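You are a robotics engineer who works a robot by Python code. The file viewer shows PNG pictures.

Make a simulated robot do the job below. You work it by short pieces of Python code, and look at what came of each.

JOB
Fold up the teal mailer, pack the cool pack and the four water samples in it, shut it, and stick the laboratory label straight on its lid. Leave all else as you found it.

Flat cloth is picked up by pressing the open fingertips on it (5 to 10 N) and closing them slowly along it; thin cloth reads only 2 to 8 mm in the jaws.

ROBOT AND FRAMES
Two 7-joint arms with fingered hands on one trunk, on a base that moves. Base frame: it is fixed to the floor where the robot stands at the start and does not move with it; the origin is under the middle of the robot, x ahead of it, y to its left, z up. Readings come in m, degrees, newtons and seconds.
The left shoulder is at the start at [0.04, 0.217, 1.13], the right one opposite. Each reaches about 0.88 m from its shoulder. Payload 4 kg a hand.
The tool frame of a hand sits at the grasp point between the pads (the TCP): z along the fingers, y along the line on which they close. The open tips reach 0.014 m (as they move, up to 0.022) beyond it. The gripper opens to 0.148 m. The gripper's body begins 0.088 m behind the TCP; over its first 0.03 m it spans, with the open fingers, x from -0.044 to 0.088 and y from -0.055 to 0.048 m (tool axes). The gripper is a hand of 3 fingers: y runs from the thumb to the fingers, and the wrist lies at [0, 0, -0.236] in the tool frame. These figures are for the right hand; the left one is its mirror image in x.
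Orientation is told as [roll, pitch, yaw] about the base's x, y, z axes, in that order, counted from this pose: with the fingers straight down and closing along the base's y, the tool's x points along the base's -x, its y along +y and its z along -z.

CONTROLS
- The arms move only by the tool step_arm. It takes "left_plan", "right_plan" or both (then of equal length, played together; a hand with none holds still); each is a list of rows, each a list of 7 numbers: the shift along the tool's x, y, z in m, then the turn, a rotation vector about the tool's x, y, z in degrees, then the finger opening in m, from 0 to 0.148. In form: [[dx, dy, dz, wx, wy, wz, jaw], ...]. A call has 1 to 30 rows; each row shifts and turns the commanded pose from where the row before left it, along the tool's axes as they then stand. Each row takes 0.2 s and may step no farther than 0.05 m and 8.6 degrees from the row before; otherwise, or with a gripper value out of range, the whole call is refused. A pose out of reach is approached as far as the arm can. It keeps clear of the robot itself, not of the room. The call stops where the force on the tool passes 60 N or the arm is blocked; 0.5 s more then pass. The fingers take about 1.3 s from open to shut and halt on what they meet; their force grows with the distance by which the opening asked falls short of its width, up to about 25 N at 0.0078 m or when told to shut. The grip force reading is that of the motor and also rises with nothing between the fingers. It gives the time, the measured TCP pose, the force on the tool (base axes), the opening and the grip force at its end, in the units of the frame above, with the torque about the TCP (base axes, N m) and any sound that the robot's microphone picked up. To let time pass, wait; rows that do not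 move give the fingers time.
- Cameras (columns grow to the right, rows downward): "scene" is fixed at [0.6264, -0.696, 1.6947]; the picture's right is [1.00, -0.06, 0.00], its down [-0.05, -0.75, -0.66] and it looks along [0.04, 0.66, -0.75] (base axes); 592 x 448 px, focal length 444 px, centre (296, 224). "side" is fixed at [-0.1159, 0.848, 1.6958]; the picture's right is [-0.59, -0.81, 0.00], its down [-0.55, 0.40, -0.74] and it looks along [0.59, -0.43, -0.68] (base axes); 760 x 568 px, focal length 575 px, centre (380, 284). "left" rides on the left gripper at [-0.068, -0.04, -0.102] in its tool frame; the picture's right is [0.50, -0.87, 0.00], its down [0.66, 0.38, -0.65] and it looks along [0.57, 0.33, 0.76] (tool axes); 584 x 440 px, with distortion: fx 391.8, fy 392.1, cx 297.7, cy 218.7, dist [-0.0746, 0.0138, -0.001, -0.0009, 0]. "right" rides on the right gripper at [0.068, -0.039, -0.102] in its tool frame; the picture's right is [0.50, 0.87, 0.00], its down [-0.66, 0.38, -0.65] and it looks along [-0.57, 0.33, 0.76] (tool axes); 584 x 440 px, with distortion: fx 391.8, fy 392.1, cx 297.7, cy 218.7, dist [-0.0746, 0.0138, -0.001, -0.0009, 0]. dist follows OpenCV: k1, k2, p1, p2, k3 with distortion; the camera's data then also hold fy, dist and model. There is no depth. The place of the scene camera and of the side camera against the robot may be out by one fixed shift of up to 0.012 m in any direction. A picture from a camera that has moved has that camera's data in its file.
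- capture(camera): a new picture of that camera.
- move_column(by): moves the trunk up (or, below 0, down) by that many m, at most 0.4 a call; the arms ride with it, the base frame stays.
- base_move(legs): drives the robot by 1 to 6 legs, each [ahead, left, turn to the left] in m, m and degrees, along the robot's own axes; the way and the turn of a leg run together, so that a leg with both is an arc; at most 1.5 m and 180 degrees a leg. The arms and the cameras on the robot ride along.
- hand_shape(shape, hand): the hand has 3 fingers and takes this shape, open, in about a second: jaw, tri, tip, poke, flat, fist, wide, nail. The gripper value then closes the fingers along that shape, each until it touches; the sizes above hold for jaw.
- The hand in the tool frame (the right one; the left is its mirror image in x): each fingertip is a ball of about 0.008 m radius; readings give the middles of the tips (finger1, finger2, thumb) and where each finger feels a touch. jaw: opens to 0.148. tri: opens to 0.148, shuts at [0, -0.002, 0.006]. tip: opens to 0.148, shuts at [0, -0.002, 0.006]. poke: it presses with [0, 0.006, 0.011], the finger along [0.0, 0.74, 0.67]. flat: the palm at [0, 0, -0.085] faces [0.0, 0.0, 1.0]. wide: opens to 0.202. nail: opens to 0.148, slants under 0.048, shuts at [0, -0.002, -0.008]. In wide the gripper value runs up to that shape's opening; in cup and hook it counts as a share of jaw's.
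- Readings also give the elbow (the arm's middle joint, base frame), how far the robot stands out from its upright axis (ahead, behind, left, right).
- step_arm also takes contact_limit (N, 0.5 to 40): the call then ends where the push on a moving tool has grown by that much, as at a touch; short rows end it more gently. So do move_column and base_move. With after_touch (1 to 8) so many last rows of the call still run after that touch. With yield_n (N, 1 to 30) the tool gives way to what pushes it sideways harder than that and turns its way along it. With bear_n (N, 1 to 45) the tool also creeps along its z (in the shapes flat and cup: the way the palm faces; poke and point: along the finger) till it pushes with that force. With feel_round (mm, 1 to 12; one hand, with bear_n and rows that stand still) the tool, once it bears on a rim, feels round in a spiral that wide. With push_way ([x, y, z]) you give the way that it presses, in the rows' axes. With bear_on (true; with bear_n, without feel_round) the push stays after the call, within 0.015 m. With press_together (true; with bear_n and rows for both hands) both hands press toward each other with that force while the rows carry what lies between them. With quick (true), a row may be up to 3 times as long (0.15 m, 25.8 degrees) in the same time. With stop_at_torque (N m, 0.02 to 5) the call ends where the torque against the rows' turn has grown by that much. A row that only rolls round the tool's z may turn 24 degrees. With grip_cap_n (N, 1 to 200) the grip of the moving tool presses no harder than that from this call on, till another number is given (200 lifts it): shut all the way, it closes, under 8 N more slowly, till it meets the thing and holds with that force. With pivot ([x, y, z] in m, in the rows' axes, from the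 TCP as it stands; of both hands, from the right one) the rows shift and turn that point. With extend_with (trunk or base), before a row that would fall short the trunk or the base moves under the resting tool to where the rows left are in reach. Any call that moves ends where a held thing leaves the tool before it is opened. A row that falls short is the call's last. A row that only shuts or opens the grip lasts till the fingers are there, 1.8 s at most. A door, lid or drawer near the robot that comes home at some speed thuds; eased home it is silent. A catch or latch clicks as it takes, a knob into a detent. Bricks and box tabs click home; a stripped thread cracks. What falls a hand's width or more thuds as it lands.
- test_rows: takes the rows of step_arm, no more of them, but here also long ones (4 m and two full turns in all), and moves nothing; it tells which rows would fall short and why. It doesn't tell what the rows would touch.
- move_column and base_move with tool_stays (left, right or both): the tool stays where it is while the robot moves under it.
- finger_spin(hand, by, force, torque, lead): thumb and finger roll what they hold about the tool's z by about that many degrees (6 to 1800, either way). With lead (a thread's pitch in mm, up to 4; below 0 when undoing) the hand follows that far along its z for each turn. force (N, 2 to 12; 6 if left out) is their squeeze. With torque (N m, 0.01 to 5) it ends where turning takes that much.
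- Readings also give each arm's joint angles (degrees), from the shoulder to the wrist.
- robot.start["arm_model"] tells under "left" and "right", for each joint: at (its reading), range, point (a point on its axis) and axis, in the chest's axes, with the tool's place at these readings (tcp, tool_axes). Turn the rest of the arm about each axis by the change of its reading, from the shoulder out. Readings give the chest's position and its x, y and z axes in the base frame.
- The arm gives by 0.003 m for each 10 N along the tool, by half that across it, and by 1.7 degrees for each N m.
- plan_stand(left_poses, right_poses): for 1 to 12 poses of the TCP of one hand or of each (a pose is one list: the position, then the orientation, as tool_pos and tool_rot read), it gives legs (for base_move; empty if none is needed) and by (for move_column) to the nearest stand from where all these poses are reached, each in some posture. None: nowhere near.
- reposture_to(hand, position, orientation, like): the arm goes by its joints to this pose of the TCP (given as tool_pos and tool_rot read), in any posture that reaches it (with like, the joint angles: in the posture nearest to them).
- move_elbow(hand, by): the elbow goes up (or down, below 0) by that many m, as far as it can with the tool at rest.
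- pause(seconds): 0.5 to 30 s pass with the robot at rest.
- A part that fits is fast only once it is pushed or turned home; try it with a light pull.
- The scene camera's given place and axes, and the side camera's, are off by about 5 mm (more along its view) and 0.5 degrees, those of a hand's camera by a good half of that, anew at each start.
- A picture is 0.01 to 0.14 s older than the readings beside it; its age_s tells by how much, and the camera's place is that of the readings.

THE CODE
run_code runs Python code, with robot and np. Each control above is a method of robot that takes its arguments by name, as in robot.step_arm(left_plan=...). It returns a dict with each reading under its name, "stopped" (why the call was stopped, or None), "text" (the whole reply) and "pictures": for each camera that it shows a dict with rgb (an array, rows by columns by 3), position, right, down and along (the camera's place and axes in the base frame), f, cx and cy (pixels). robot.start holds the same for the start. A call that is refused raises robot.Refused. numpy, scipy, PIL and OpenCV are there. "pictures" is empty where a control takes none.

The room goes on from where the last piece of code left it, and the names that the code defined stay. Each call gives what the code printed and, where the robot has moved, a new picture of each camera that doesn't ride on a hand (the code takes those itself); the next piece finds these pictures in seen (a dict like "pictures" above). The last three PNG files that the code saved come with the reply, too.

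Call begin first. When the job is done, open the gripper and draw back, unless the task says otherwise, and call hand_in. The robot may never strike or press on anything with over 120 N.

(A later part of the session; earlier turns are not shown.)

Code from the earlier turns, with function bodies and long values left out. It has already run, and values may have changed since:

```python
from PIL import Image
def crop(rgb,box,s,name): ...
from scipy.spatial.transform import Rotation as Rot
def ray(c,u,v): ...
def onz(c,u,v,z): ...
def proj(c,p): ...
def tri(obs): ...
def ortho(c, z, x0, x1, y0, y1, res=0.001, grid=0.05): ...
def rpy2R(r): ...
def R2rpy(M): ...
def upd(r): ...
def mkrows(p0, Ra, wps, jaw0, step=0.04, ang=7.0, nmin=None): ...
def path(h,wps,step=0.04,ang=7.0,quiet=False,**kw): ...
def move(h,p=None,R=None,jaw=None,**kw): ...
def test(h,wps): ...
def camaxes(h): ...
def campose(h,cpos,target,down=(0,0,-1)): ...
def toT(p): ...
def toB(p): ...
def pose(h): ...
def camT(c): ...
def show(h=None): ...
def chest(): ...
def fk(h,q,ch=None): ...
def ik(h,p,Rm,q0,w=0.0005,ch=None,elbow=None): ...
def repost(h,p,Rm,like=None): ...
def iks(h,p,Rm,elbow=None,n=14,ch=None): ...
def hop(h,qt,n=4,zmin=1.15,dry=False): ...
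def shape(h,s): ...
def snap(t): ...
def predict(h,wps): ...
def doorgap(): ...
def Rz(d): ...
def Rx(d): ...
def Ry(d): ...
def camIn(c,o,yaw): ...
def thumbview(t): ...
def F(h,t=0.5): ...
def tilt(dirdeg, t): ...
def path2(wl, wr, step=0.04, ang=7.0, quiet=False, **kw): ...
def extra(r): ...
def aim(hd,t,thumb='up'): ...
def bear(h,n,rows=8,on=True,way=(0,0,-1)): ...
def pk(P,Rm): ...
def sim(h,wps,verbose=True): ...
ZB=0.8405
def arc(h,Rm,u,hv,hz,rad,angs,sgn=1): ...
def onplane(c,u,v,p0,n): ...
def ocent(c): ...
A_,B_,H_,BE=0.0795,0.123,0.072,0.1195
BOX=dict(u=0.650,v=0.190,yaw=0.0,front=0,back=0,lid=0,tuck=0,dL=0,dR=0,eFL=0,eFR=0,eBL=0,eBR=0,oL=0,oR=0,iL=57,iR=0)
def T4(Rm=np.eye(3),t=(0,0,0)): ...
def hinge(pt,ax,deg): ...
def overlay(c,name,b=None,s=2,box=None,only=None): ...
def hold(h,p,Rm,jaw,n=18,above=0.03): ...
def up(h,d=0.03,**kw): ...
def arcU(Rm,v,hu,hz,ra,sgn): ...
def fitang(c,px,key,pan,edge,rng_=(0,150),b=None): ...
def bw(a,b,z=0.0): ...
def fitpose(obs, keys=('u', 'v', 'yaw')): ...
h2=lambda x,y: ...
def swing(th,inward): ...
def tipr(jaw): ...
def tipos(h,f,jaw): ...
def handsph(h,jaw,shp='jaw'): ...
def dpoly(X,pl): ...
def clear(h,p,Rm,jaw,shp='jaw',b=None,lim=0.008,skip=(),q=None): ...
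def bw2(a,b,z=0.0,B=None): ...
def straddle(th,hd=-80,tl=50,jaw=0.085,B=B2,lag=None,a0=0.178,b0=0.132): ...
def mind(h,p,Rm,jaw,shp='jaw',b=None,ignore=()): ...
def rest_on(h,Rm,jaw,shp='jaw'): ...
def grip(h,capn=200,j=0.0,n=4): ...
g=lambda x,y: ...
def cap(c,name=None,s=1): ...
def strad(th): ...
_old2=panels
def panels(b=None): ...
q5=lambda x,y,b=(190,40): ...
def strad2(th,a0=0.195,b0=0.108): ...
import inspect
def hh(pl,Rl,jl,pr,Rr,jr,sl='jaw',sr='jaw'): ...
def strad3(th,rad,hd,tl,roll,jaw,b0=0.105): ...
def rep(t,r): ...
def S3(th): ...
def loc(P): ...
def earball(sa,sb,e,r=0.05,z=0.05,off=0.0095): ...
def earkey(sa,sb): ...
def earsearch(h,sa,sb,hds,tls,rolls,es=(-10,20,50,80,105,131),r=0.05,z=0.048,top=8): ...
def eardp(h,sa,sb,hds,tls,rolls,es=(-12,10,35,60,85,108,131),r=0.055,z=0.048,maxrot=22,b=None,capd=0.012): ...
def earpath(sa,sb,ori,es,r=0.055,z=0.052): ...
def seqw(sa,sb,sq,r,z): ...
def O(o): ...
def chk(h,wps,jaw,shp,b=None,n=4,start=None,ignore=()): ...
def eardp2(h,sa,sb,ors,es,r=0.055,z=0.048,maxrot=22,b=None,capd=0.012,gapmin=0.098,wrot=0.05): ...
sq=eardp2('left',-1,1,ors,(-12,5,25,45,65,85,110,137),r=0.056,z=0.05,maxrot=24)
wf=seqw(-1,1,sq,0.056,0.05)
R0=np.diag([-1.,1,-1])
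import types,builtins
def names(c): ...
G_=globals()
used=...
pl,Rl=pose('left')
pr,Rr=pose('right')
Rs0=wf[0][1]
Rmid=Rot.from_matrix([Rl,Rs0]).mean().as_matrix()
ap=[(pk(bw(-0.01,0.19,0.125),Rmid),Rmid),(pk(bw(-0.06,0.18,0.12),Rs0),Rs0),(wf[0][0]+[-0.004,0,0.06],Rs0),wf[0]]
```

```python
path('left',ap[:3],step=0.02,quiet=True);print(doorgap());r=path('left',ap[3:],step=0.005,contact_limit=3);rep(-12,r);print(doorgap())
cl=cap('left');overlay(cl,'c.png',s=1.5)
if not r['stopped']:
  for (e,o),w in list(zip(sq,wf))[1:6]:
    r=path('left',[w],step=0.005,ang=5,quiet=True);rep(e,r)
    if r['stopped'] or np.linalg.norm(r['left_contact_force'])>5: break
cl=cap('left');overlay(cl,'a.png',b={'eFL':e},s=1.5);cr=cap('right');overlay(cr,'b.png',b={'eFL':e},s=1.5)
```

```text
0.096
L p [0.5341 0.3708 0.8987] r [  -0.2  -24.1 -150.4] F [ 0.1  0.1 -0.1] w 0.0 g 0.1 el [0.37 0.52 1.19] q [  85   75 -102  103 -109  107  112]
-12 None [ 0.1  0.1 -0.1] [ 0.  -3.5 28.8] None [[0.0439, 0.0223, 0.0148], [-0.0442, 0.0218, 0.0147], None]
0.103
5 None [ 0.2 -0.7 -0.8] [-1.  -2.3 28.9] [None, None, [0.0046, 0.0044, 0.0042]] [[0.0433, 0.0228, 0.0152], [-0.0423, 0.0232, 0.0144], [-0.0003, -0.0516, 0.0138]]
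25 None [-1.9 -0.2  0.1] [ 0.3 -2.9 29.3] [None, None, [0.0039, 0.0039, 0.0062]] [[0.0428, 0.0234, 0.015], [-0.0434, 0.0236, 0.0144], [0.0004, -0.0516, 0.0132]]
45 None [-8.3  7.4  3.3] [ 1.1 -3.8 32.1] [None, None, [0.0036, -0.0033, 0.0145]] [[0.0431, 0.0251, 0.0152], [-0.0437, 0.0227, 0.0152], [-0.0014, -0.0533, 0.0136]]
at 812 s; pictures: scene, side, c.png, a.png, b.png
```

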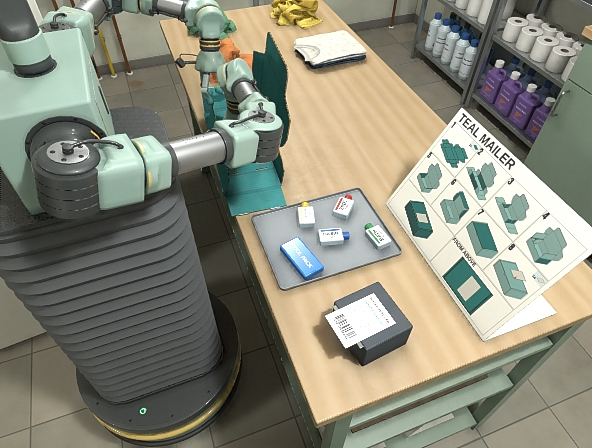

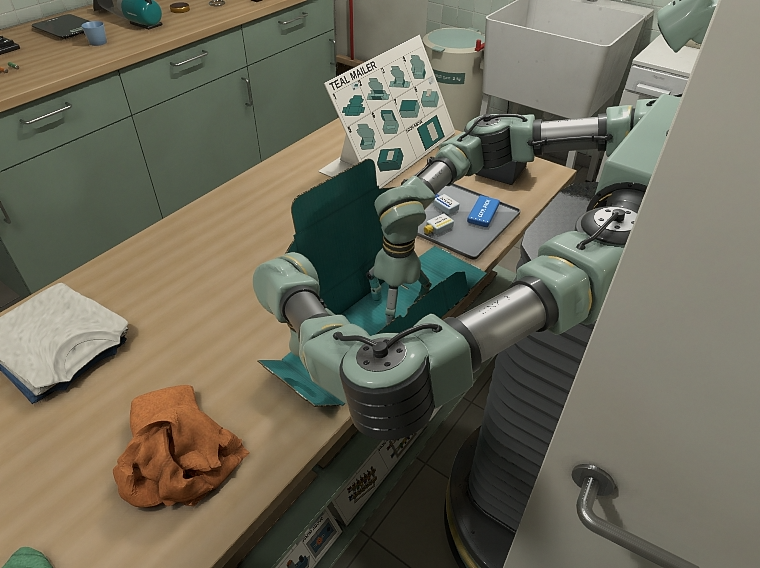

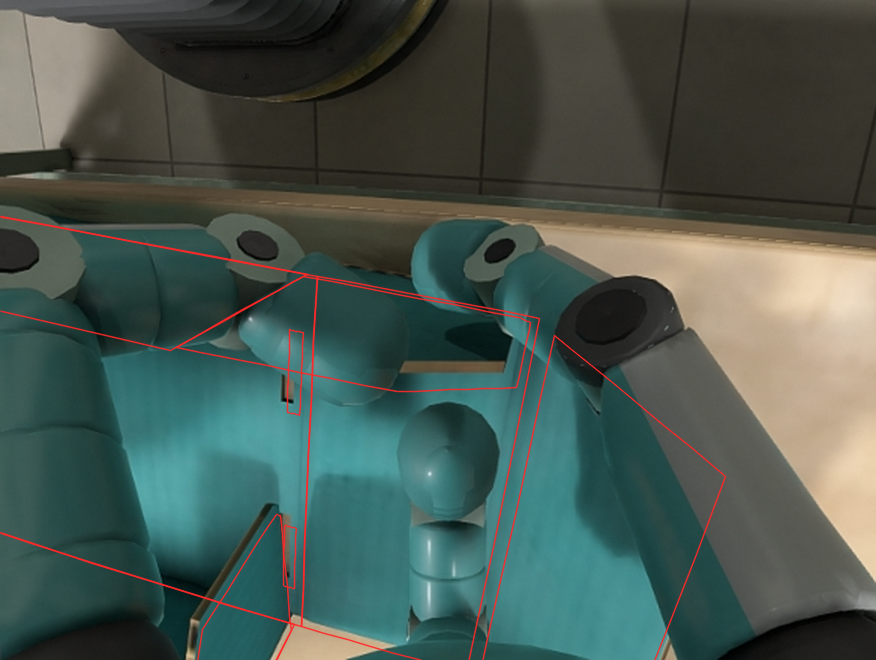

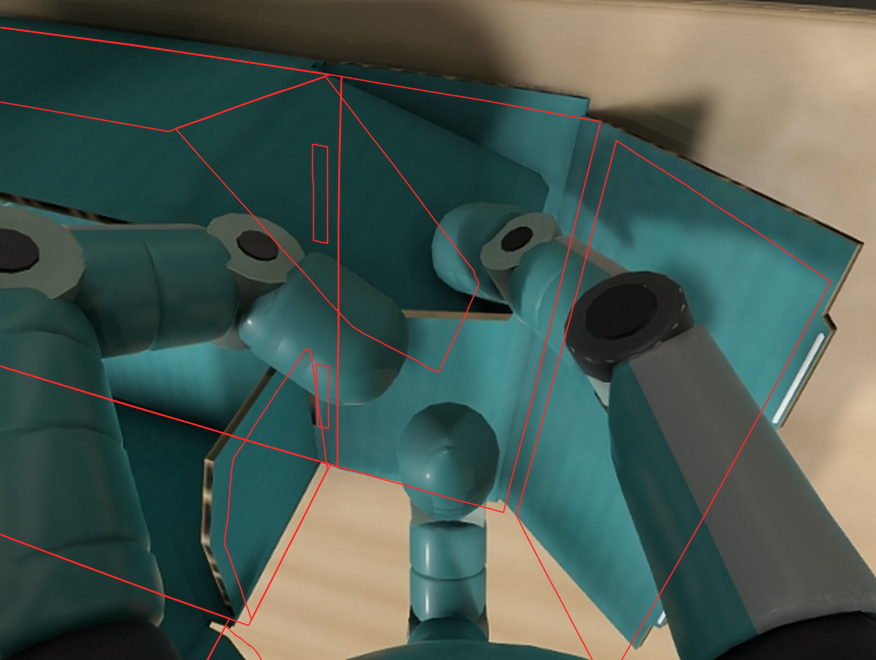

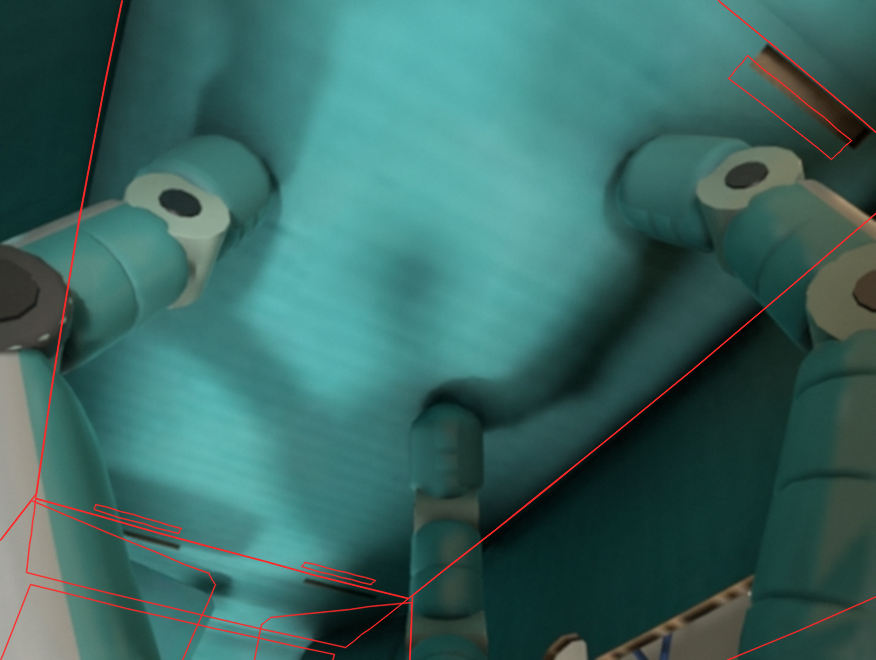

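```python
for w,e in ((wf[2],25),(wf[1],5),(wf[0],-12)):
    r=path('left',[w],step=0.006,ang=5,quiet=True);rep(e,r)
up('right',0.012)
cl=cap('left');overlay(cl,'a.png',s=1.5);cr=cap('right');overlay(cr,'b.png',s=1.5);cs=cap('scene');overlay(cs,'c.png',s=4,box=(160,0,370,240))
Rv=rpy2R((0,0,BOX['yaw']+90));dz,nm=rest_on('right',Rv,0.08)
for a0 in (-0.03,-0.035,-0.04): print(a0,clear('right',bw(a0,-0.05,dz),Rv,0.08,b={'front':90},skip=('base',),lim=0.01))
show()
```

```text
25 None [-3.1  3.8 -0.3] [ 1.6 -2.8 27.6] [None, None, [0.0038, 0.0091, 0.0043]] [[0.044, 0.0216, 0.0146], [-0.0442, 0.0237, 0.0148], [-0.0001, -0.0526, 0.0145]]
5 None [-0.6  0.2 -0.6] [ 1.5 -3.2 27. ] None [[0.0432, 0.0229, 0.0153], [-0.0441, 0.023, 0.0152], [0.0002, -0.0523, 0.0141]]
-12 None [0.1 0.8 0.5] [-0.  -1.8 30. ] None [[0.0429, 0.0244, 0.0144], [-0.043, 0.024, 0.0142], [0.0004, -0.0523, 0.0143]]
-0.03 table/f1.tip:3 table/f2.tip:3 table/th.tip:3 front/f2.m:5 front/f1.m:5 table/f1.d:6 table/f2.d:6 table/th.d:6 front/f1.p:8 front/f2.p:8 eFR/f1.m:8
-0.035 front/f2.m:-0 front/f1.m:-0 table/f1.tip:3 table/f2.tip:3 table/th.tip:3 front/f1.p:3 front/f2.p:3 eFR/f1.m:5 front/f1.d:6 front/f2.d:6 table/f1.d:6 table/f2.d:6 table/th.d:6
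-0.04 front/f2.m:-5 front/f1.m:-5 front/f1.p:-2 front/f2.p:-2 front/f1.d:1 front/f2.d:1 eFR/f1.m:2 table/f1.tip:3 table/f2.tip:3 table/th.tip:3 front/f1.tip:6 front/f2.tip:6 table/f1.d:6 table/f2.d:6 table/th.d:6 eFR/f1.p:8
L p [0.5316 0.3685 0.8977] r [  -0.4  -24.1 -150.7] F [ 1.1  0.3 -0.3] w 0.0 g 0.0 el [0.37 0.52 1.19] q [  84   75 -100  104 -110  107  112]
R p [0.6102 0.135  0.8588] r [-0.   0.1 84.1] F [ 1.9 -0.6  4.5] w 0.0815 g 0.0 el [ 0.58 -0.14  1.12] q [  76  -13  -94   77 -135  104   65]
at 817 s; pictures: scene, side, a.png, b.png, c.png
```

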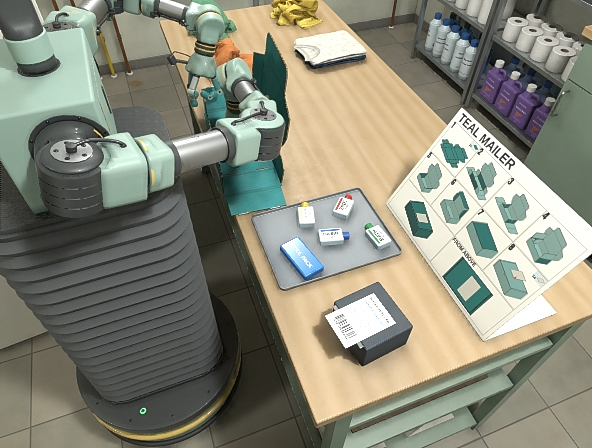

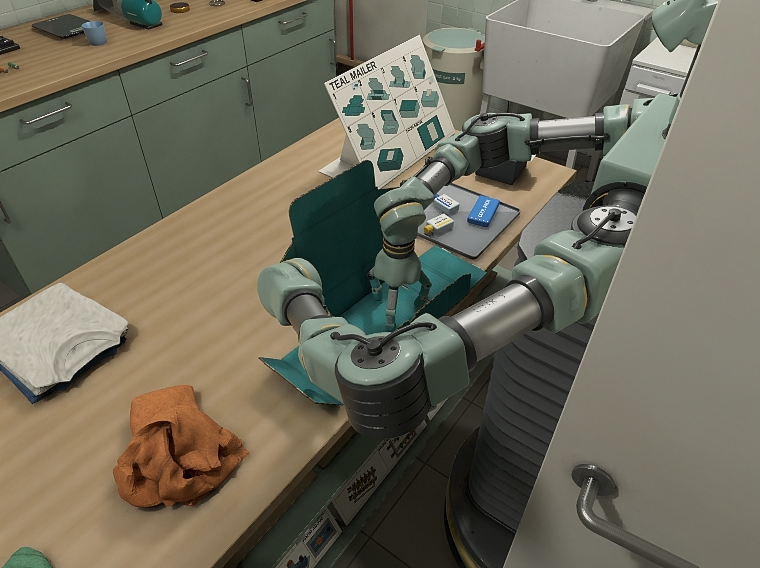

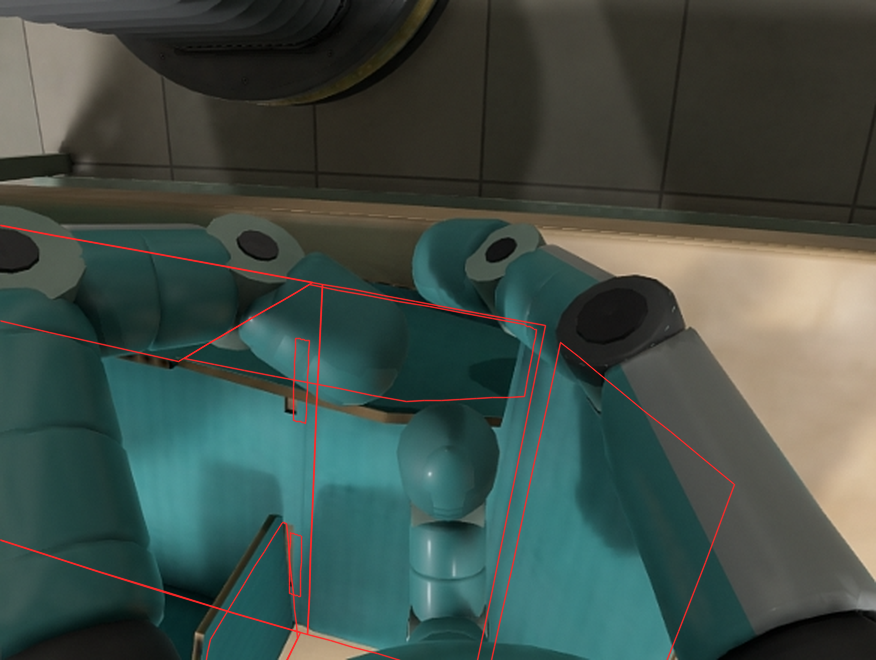

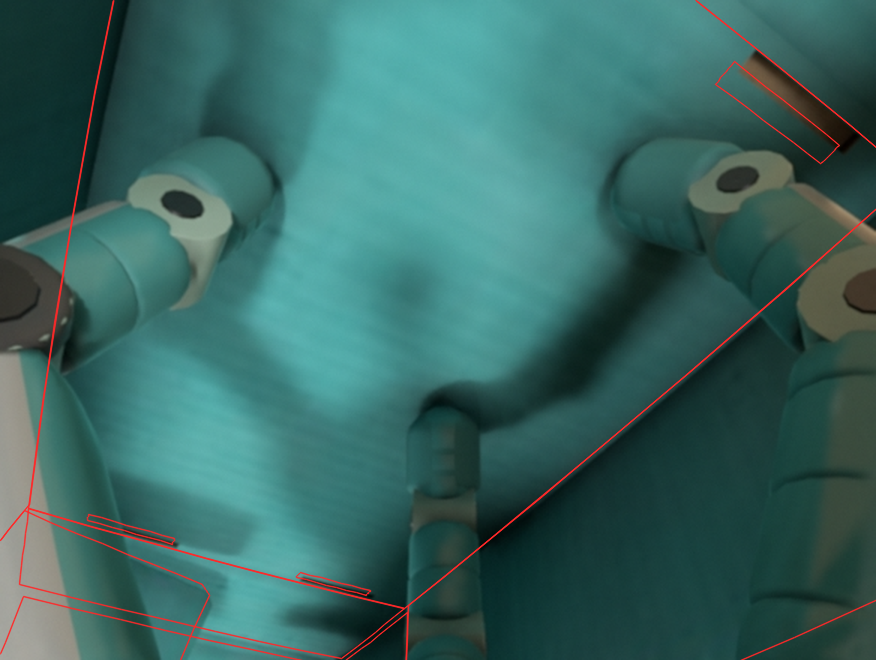

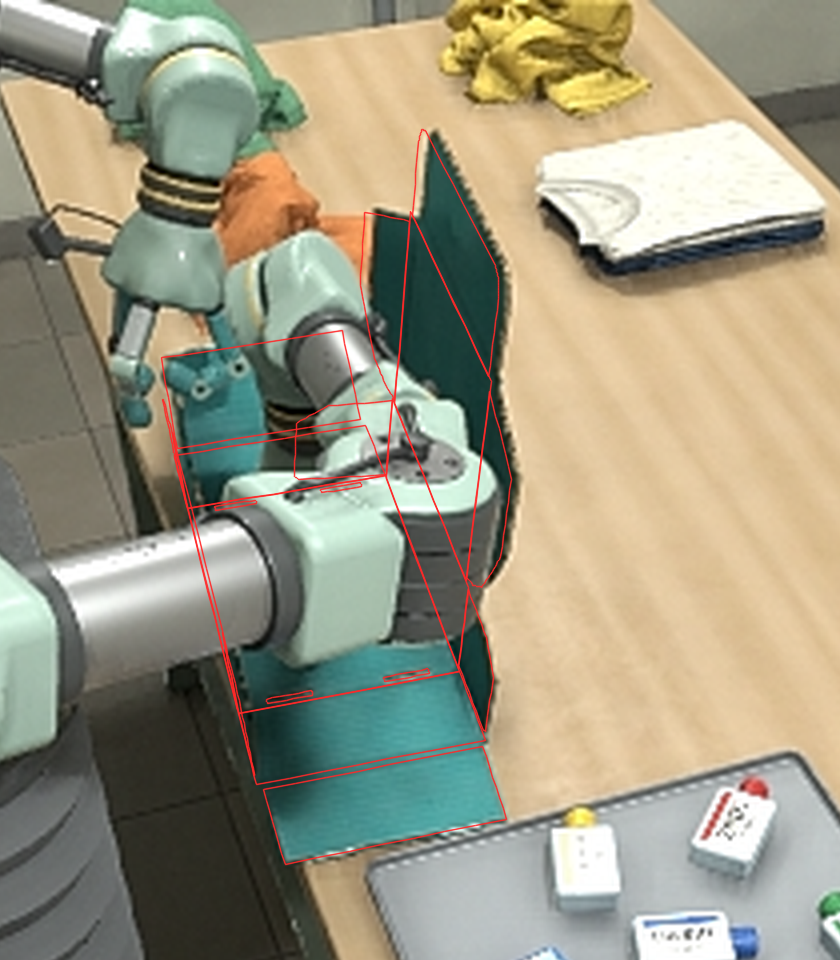

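```python
up('right',0.014)
BOX.update(u=0.6125,v=0.184,yaw=-6.0,front=91,eFL=5,back=81)
hold('right',bw(-0.040,-0.05,dz),Rv,0.08,n=28,above=0.010)
cl=cap('left');overlay(cl,'a.png',s=1.5);cr=cap('right');overlay(cr,'b.png',s=1.5);cd=cap('side');overlay(cd,'c.png',s=4,box=(330,230,520,380))
```

```text
STOPPED stopped in row 8 (right hand): the force on the tool changed by as much as was asked; the commanded pose now lies on the row's line, as far along as the tool got
R p [0.5658 0.1386 0.8577] r [ 0.5 -0.4 84.1] F [-0.3 -1.6 29.6] w 0.0803 g 0.0 el [ 0.58 -0.14  1.12] q [  76  -14  -95   84 -136  105   72]
   touch [[0.0434, 0.0224, 0.014], [-0.0433, 0.0231, 0.015], [0.002, -0.0533, 0.0139]]
at 823 s; pictures: scene, side, a.png, b.png, c.png
```

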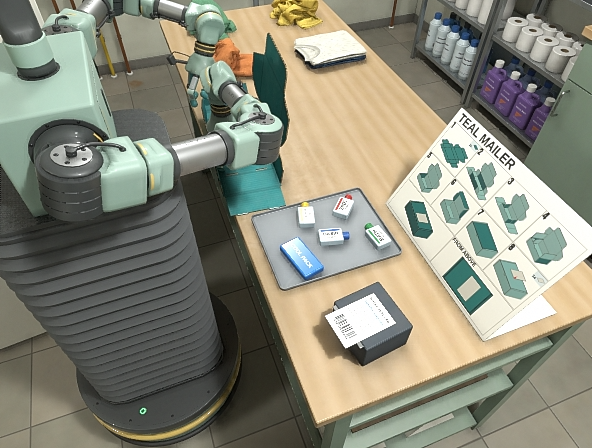

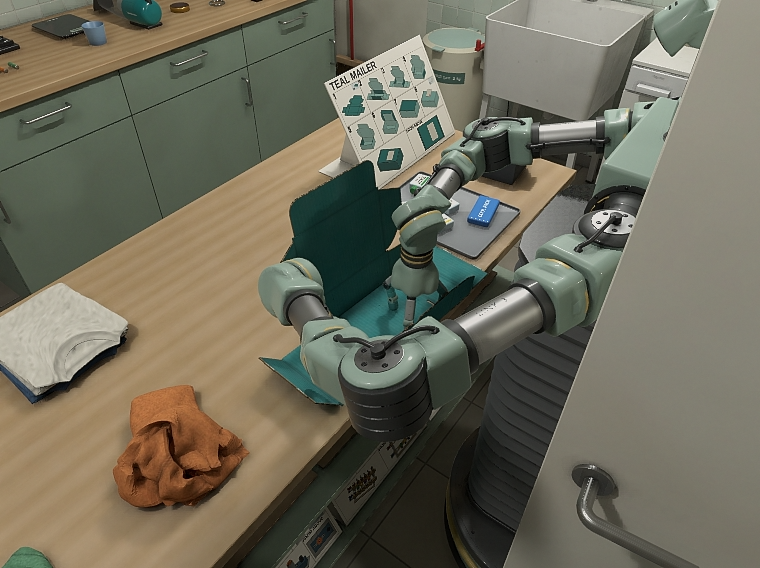

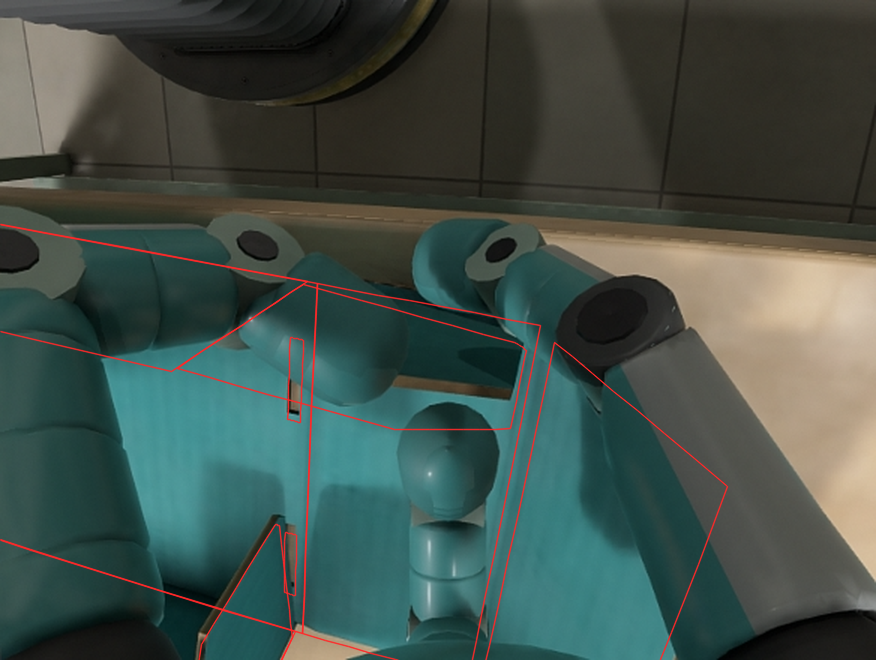

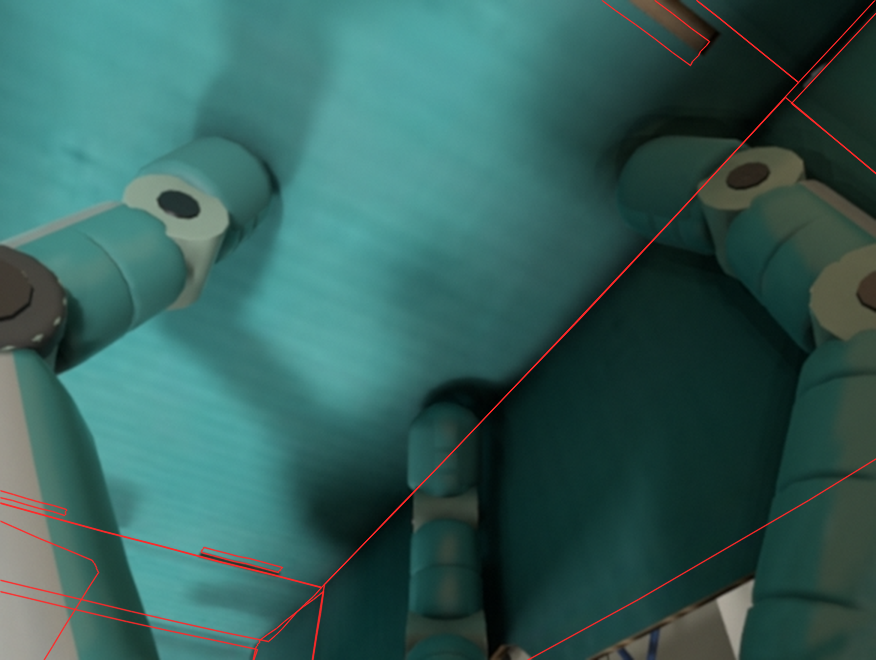

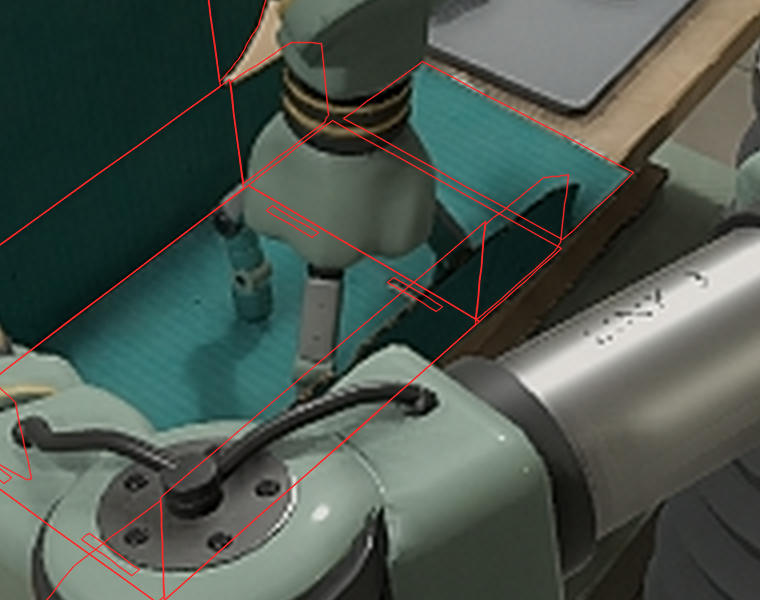

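```python
BOX.update(front=84)
def earball(sa,sb,e,r=0.05,z=0.05,off=0.0095):
    e=np.radians(e);wl=np.radians(BOX['front' if sa<0 else 'back']-90)
    x=-r*np.sin(e)+off*np.cos(e)   # outward of the wall's plane
    return bw(sa*(A_+x*np.cos(wl)-z*np.sin(wl)),sb*0.1195+sb*r*np.cos(e)+sb*off*np.sin(e),z*np.cos(wl)+x*np.sin(wl))
def densify(sq,stp=12):
    es=[s[0] for s in sq];oo=np.array([s[1] for s in sq],float);out=[]
    for e in np.linspace(es[0],es[-1],int(np.ceil((es[-1]-es[0])/stp))+1): out.append((round(e),tuple(np.interp(e,es,oo[:,i]) for i in range(3))))
    return out
def runear(h,sq,w,fmax=4.0):
    for (e,o),ww in zip(sq,w):
        r=path(h,[ww],step=0.005,ang=5,quiet=True);f=np.linalg.norm(r[h+'_contact_force']);print(e,'%.1f'%f,[t is not None for t in (r.get(h+'_touch') or [])],end=' | ')
        if r['stopped'] or f>fmax: print('HALT');return False
    return True
sq=densify([(-6,(-145,24,90))]+sq[1:]);wf=seqw(-1,1,sq,0.056,0.048)
pr,Rr=pose('right')
for (e,o),w in list(zip(sq,wf))[::3]+[(sq[-1],wf[-1])]: print(e,clear('left',w[0],w[1],0,'poke',b={'eFL':max(e,5)},lim=0.008),hh(w[0],w[1],0,pr,Rr,0.08,'poke'))
ok=runear('left',sq,wf);print(doorgap())
cl=cap('left');overlay(cl,'a.png',b={'eFL':137},s=1.5)
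```

```text
-6 eFL/f2.d:7 eFL/f2.tip:8 (0.122, 'f1.m', 'f2.m')
30 eFL/th.tip:0 eFL/th.d:2 (0.118, 'f1.m', 'f2.m')
66 eFL/th.tip:0 eFL/th.d:3 (0.103, 'f1.m', 'f2.p')
101 eFL/th.tip:-0 eFL/th.d:3 eBL/f2.d:8 (0.084, 'f1.m', 'f2.m')
137 eFL/th.tip:-0 eFL/th.d:2 (0.054, 'f1.d', 'f2.m')
137 eFL/th.tip:-0 eFL/th.d:2 (0.054, 'f1.d', 'f2.m')
-6 0.6 [] | 6 0.8 [] | 18 0.9 [False, False, True] | 30 0.7 [False, False, True] | 42 1.8 [False, False, True] | 54 1.4 [False, False, True] | 66 1.1 [False, False, True] | 77 0.8 [False, False, True] | 89 1.4 [False, False, True] | 101 0.7 [False, False, True] | 113 0.9 [False, False, True] | 125 1.1 [False, False, True] | 137 1.9 [False, False, True] | 0.118
at 837 s; pictures: scene, side, a.png
```

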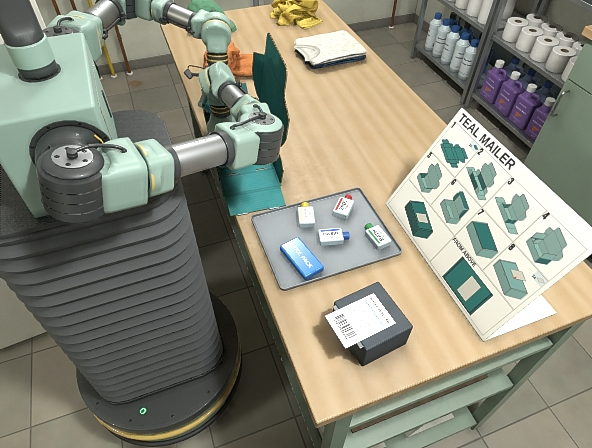

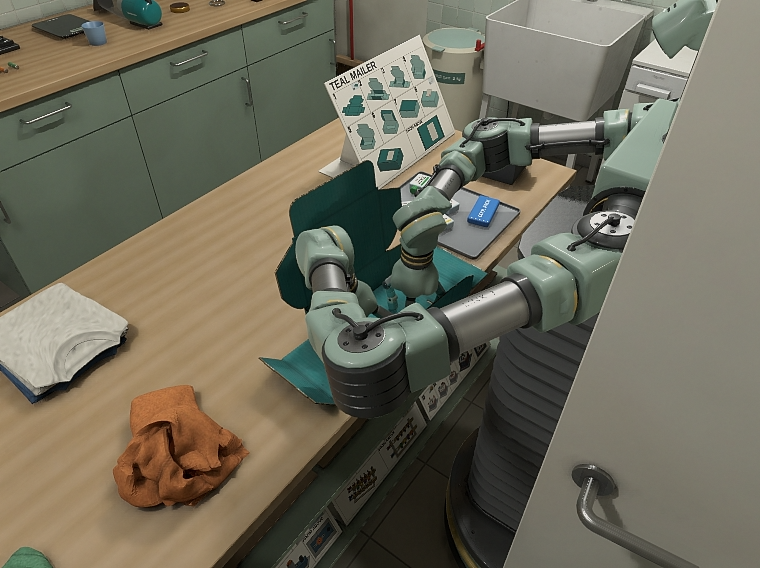

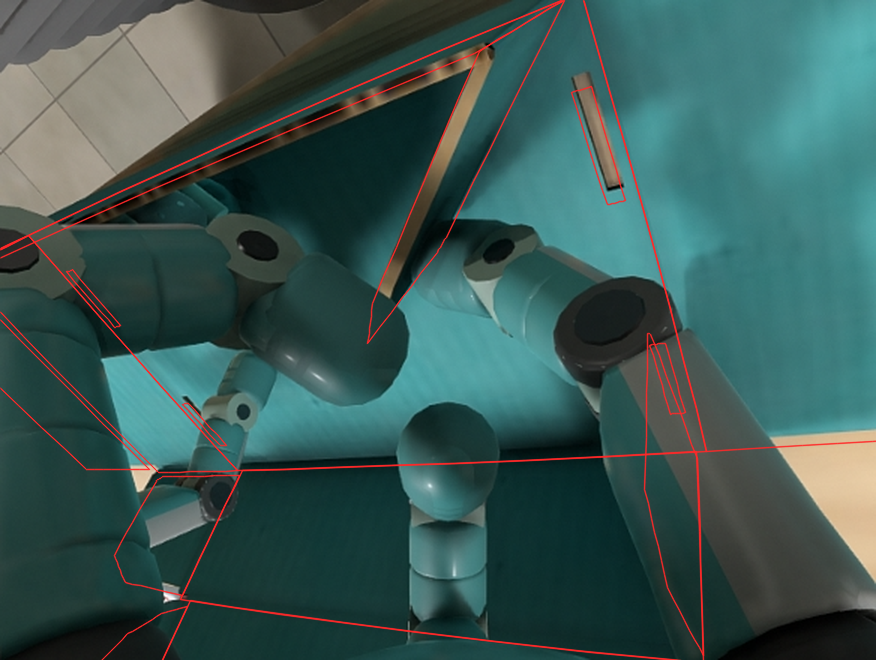

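```python
path('left',wf[7:-1][::-1],step=0.01,quiet=True)
pl,Rl=pose('left');path('left',[(pl+[0,0.012,0.005],Rl),(pl+[0,0.02,0.07],Rl)],step=0.015)
BOX.update(eFL=91)
cl=cap('left');overlay(cl,'a.png',s=2);cl_=cl;print(doorgap())
```

```text
L p [0.5946 0.3491 0.9715] r [  14.   -10.  -161.6] F [-0.4  0.7  0.7] w 0.0 g 0.0 el [0.35 0.52 1.2 ] q [  90   77  -90  106 -106  104  106]
0.095
at 841 s; pictures: scene, side, a.png
```

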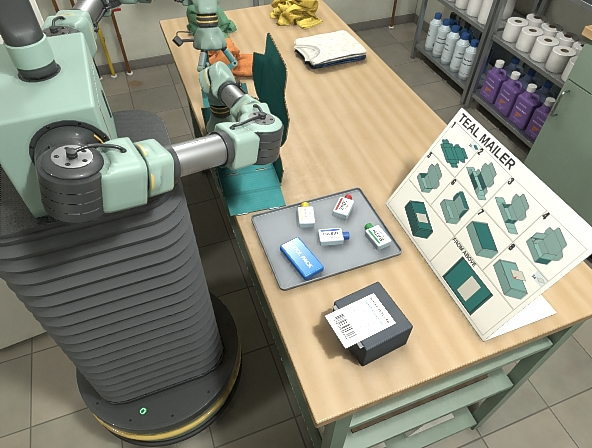

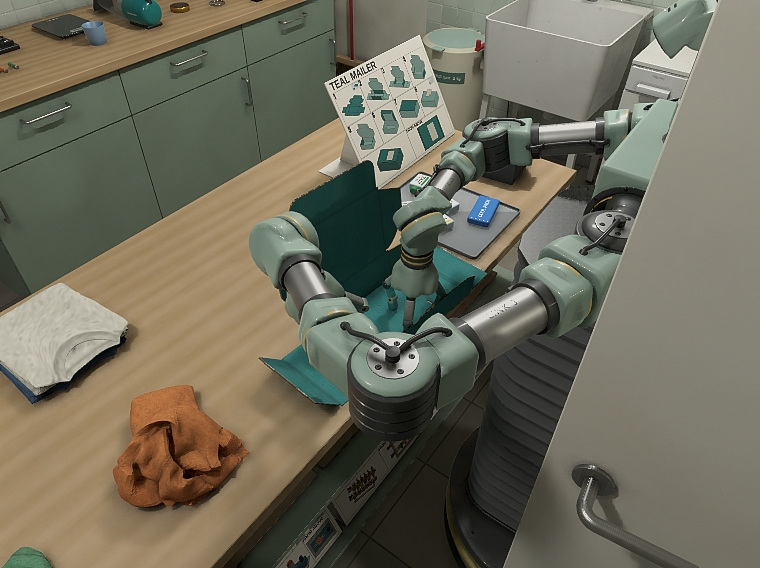

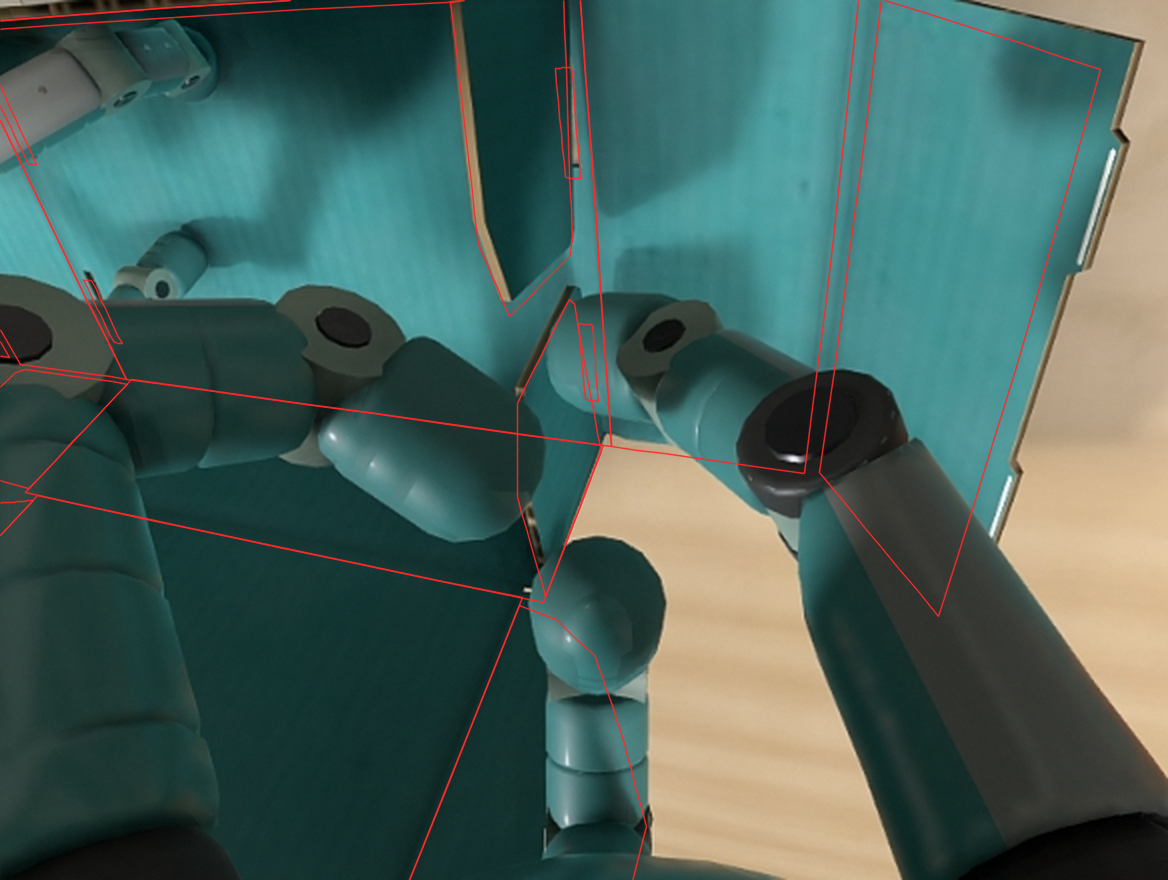

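```python
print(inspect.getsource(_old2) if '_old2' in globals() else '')
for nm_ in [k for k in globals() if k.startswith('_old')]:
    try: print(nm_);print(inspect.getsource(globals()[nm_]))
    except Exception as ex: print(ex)
cs=cap('scene');cd=cap('side')
print(fitpose([(cl,(1142/2,42/2),('iL',1))],('iL',)))
crop(cd['rgb'],(240,330,380,420),7,'a.png')
im=ortho(cd,ZB+0.03,0.5,0.95,0.25,0.85);Image.fromarray(im).save('b.png')
```

```text
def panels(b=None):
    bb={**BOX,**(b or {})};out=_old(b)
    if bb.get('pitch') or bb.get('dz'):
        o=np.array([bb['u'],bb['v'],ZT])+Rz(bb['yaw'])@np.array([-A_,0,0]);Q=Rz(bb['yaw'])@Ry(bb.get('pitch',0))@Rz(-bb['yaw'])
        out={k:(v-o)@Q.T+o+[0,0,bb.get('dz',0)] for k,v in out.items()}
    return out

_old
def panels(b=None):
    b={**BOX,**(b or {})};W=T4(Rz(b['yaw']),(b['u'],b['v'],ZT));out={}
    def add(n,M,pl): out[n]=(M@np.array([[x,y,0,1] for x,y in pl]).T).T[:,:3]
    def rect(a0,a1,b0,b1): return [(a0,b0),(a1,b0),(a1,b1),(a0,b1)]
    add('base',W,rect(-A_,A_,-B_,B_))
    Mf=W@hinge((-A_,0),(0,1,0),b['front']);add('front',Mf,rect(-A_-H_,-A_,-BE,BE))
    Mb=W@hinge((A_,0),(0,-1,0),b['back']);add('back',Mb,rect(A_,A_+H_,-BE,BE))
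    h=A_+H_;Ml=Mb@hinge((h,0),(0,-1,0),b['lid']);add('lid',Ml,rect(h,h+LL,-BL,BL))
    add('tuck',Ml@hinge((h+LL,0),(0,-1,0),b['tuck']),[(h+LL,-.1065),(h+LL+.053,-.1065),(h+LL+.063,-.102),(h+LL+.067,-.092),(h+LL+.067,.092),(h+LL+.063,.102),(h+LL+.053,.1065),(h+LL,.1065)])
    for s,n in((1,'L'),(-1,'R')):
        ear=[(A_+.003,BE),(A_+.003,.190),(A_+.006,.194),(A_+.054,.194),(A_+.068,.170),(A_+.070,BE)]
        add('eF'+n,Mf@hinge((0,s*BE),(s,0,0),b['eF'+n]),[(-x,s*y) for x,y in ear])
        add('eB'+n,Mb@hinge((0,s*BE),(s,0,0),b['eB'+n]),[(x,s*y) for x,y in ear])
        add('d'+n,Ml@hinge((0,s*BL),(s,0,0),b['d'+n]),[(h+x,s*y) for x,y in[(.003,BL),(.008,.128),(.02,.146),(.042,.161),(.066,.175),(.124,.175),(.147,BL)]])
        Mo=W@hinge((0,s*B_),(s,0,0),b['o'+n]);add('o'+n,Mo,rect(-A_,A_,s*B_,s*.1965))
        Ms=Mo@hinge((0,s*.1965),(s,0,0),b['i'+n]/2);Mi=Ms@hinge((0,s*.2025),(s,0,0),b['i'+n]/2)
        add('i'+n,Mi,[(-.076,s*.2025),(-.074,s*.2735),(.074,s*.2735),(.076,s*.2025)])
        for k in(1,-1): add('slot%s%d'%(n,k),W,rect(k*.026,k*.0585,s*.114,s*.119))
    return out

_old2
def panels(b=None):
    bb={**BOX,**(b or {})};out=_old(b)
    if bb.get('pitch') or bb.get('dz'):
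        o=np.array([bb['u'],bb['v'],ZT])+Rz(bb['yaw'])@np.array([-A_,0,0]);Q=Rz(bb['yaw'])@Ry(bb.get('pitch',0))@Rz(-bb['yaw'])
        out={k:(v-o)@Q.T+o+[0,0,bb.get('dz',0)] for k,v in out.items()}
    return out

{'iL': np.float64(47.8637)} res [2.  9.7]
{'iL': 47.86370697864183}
at 841 s; pictures: a.png, b.png
```

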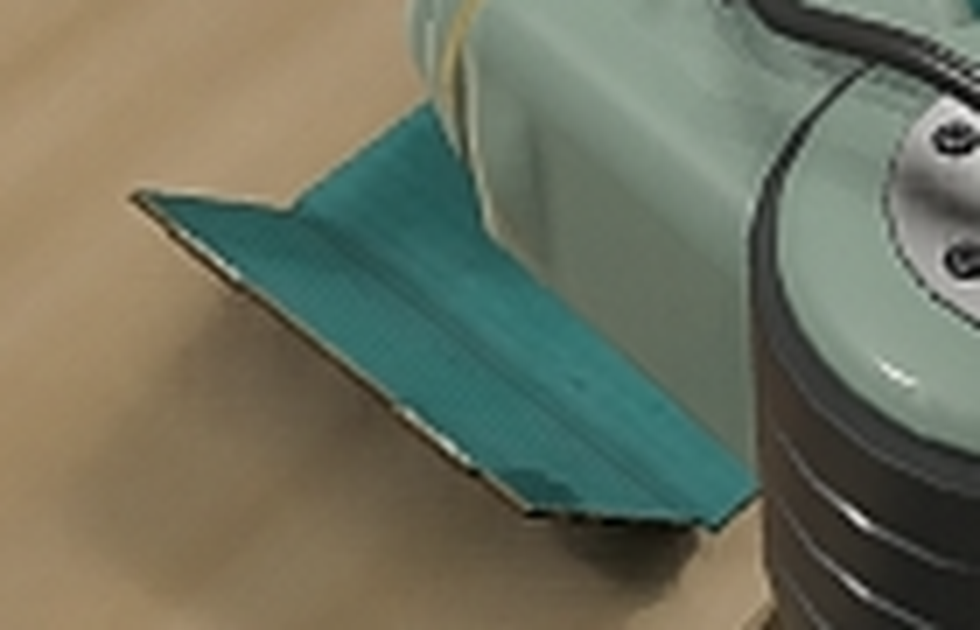

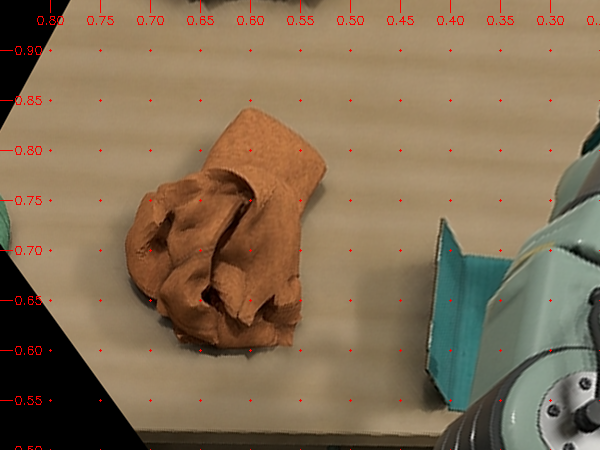

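```python
print(fitpose([(cd,(240+132/7,330+195/7),('iL',2)),(cd,(240+527/7,330+513/7),('iL',1))],('iL',)))
BOX.update(iL=51)
def u2(d): return np.array([np.cos(np.radians(d)),np.sin(np.radians(d))])
def inner_pt(o,rel,s,off=0.0):   # (b,z): s along the inner wall, off out of its outer face
    return np.array([B_,0])+0.0735*u2(o)+0.006*u2(o+rel/2)+s*u2(o+rel)+off*u2(o+rel-90)
def outer_pt(o,r,off=0.0): return np.array([B_,0])+r*u2(o)+off*u2(o-90)
def sideR(sb,tl,dh=0): return aim(-90*sb+BOX['yaw']+dh,tl)
def pinchA(sb,o,rel,tl,a0,s=0.052,dh=0,back=0.0):
    q=inner_pt(o,rel,s,0.002);Rm=sideR(sb,tl,dh);return bw(a0,sb*q[0],q[1])-Rm@np.array([0,0,0.006+back]),Rm
def thumbB(sb,o,rel,tl,jaw,a0,s=0.04,dh=0,h='left'):
    q=inner_pt(o,rel,s,0.0095);Rm=sideR(sb,tl,dh);return bw(a0,sb*q[0],q[1])-Rm@tipos(h,'th',jaw),Rm,jaw
def rollC(sb,rel,s,zf,a0,h='left',o=90,gapf=0.0):
    t=inner_pt(o,rel,s,0.0095);f=outer_pt(o,zf,0.0095+gapf);d=t-f;L=np.linalg.norm(d);tl=np.degrees(np.arctan2(d[1],-d[0]));jaw=2*(L/1.5-0.008)
    return thumbB(sb,o,rel,tl,jaw,a0,s,0,h)+(tl,)
A0=-0.012
seqA=[(0,51,36),(15,51,24),(30,51,12),(48,50,2),(66,50,-4)]
wA=[pinchA(1,o,rel,tl,A0) for o,rel,tl in seqA]
for (o,rel,tl),w in zip(seqA,wA): print(o,clear('left',w[0],w[1],0.003,b={'oL':o,'iL':rel},lim=0.006))
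apA=[(bw(-0.01,0.2,0.15),rpy2R((10,0,110))),(bw(-0.015,0.27,0.14),rpy2R((-10,-10,40))),pinchA(1,0,51,36,A0,back=0.07),pinchA(1,0,51,36,A0)]
chk('left',[w+(0.04,) for w in apA],0.04,'jaw');sim('left',apA+wA)
for rel,s,zf in [(65,.04,.052),(80,.04,.052),(100,.04,.052),(120,.04,.05),(140,.04,.046),(155,.042,.042),(168,.044,.038),(180,.046,.033)]:
    w=rollC(1,rel,s,zf,A0);print(rel,'tilt %.0f jaw %.3f'%(w[3],w[2]),loc(w[0]),clear('left',w[0],w[1],w[2],b={'oL':90,'iL':rel,'back':86},lim=0.006))
```

```text
{'iL': np.float64(49.0565)} res [-0.3 -0.1  0.5  0.3]
{'iL': 49.056457214560645}
0 iL/f2.d:-3 iL/f1.d:-3 iL/f1.tip:-3 iL/f2.tip:-3 iL/th.tip:-2 iL/th.d:-0 iL/f1.m:4 iL/f2.m:4
15 iL/f1.tip:-3 iL/f2.tip:-3 iL/f2.d:-3 iL/f1.d:-3 iL/th.tip:-2 iL/th.d:-0 iL/f1.m:5 iL/f2.m:5
30 iL/f1.tip:-3 iL/f2.tip:-3 iL/f1.d:-2 iL/f2.d:-2 iL/th.tip:-2 iL/th.d:-1
48 iL/f1.tip:-3 iL/f2.tip:-3 iL/th.tip:-2 iL/f2.d:-2 iL/f1.d:-2 iL/th.d:-1
66 iL/f2.tip:-3 iL/f1.tip:-3 iL/th.d:-3 iL/th.tip:-3 iL/f2.d:-2 iL/f1.d:-2
   dL/f2.m:52 | dL/th.m:57 | iL/f1.tip:44 | iL/f1.tip:6
   q [ 104   68 -104   97 -116  116    9] el [0.4  0.5  1.23] err 0.000
   q [ 107   85 -106  108 -120   92  -55] el [0.3  0.54 1.21] err 0.000
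   q [  92   71 -108   59  -83  110 -149] el [0.39 0.51 1.2 ] err 0.000
   q [  84   71 -106   68  -76   94 -139] el [0.38 0.51 1.18] err 0.000
   q [  84   71 -106   68  -76   94 -139] el [0.38 0.51 1.18] err 0.000
   q [  92   75 -105   85  -91   91 -119] el [0.36 0.52 1.2 ] err 0.000
   q [  98   75 -105  100 -106   94 -102] el [0.36 0.52 1.21] err 0.000
   q [ 102   71 -106  111 -117  101  -88] el [0.38 0.51 1.22] err 0.000
   q [ 104   65 -107  117 -123  105  -78] el [0.42 0.5  1.23] err 0.000
  worst 0.000 doorgap 0.066 | every row is in reach
65 tilt 49 jaw 0.076 [-0.012   0.1221  0.0733] dL/cam:-9 iL/th.tip:-0 oL/f2.tip:-0 oL/f1.tip:-0 oL/f1.d:3 oL/f2.d:3 iL/th.d:4 eFL/f2.tip:4 eBL/f1.tip:4
80 tilt 40 jaw 0.073 [-0.012   0.1193  0.0708] dL/cam:-5 oL/f1.tip:-0 oL/f2.tip:-0 iL/th.tip:0 oL/f2.d:2 oL/f1.d:2 iL/th.d:4 eFL/f2.tip:4 eBL/f1.tip:4
100 tilt 27 jaw 0.066 [-0.012   0.1168  0.0666] oL/f2.tip:-0 oL/f1.tip:0 iL/th.tip:0 oL/f2.d:2 oL/f1.d:2 dL/cam:3 iL/th.d:4 eFL/f2.tip:4 eBL/f1.tip:5 eFL/f2.d:6
120 tilt 15 jaw 0.059 [-0.012   0.116   0.0607] iL/th.tip:-0 oL/f1.tip:-0 oL/f2.tip:-0 oL/f1.d:1 oL/f2.d:1 iL/th.d:3 eFL/f2.tip:4 eBL/f1.tip:5 eFL/f2.d:5 eBL/f1.d:5
140 tilt 6 jaw 0.049 [-0.012   0.1171  0.0536] oL/f2.tip:-0 iL/th.tip:-0 oL/f1.tip:-0 oL/f1.d:0 oL/f2.d:0 iL/th.d:3 eFL/f2.tip:4 eFL/f2.d:4 eBL/f1.tip:5 eBL/f1.d:5
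155 tilt -2 jaw 0.040 [-0.012   0.1184  0.0476] oL/f2.d:-0 oL/f1.d:-0 iL/th.tip:-0 oL/f2.tip:0 oL/f1.tip:0 iL/th.d:3 eFL/f2.d:4 eFL/f2.tip:4 eBL/f1.d:4 eBL/f1.tip:5 oL/f2.m:5 oL/f1.m:5
168 tilt -8 jaw 0.030 [-0.012   0.1203  0.0423] oL/f2.d:-1 oL/f1.d:-1 oL/f2.tip:-0 oL/f1.tip:-0 iL/th.tip:0 iL/th.d:3 oL/f2.m:3 oL/f1.m:3 eFL/f2.d:4 eBL/f1.d:4 eFL/f2.tip:4 eBL/f1.tip:5
180 tilt -12 jaw 0.018 [-0.012   0.1229  0.037 ] oL/f1.d:-1 oL/f2.d:-1 iL/th.tip:-0 oL/f2.tip:-0 oL/f1.tip:0 eFL/th.tip:1 oL/f2.m:2 oL/f1.m:2 iL/th.d:3 eFL/f2.d:4 eFL/th.d:4 eBL/f1.d:4 eFL/f2.tip:4 iL/f1.d:5 iL/f2.d:5 eBL/f1.tip:5 lid/cam:6
at 841 s; pictures: scene, side
```

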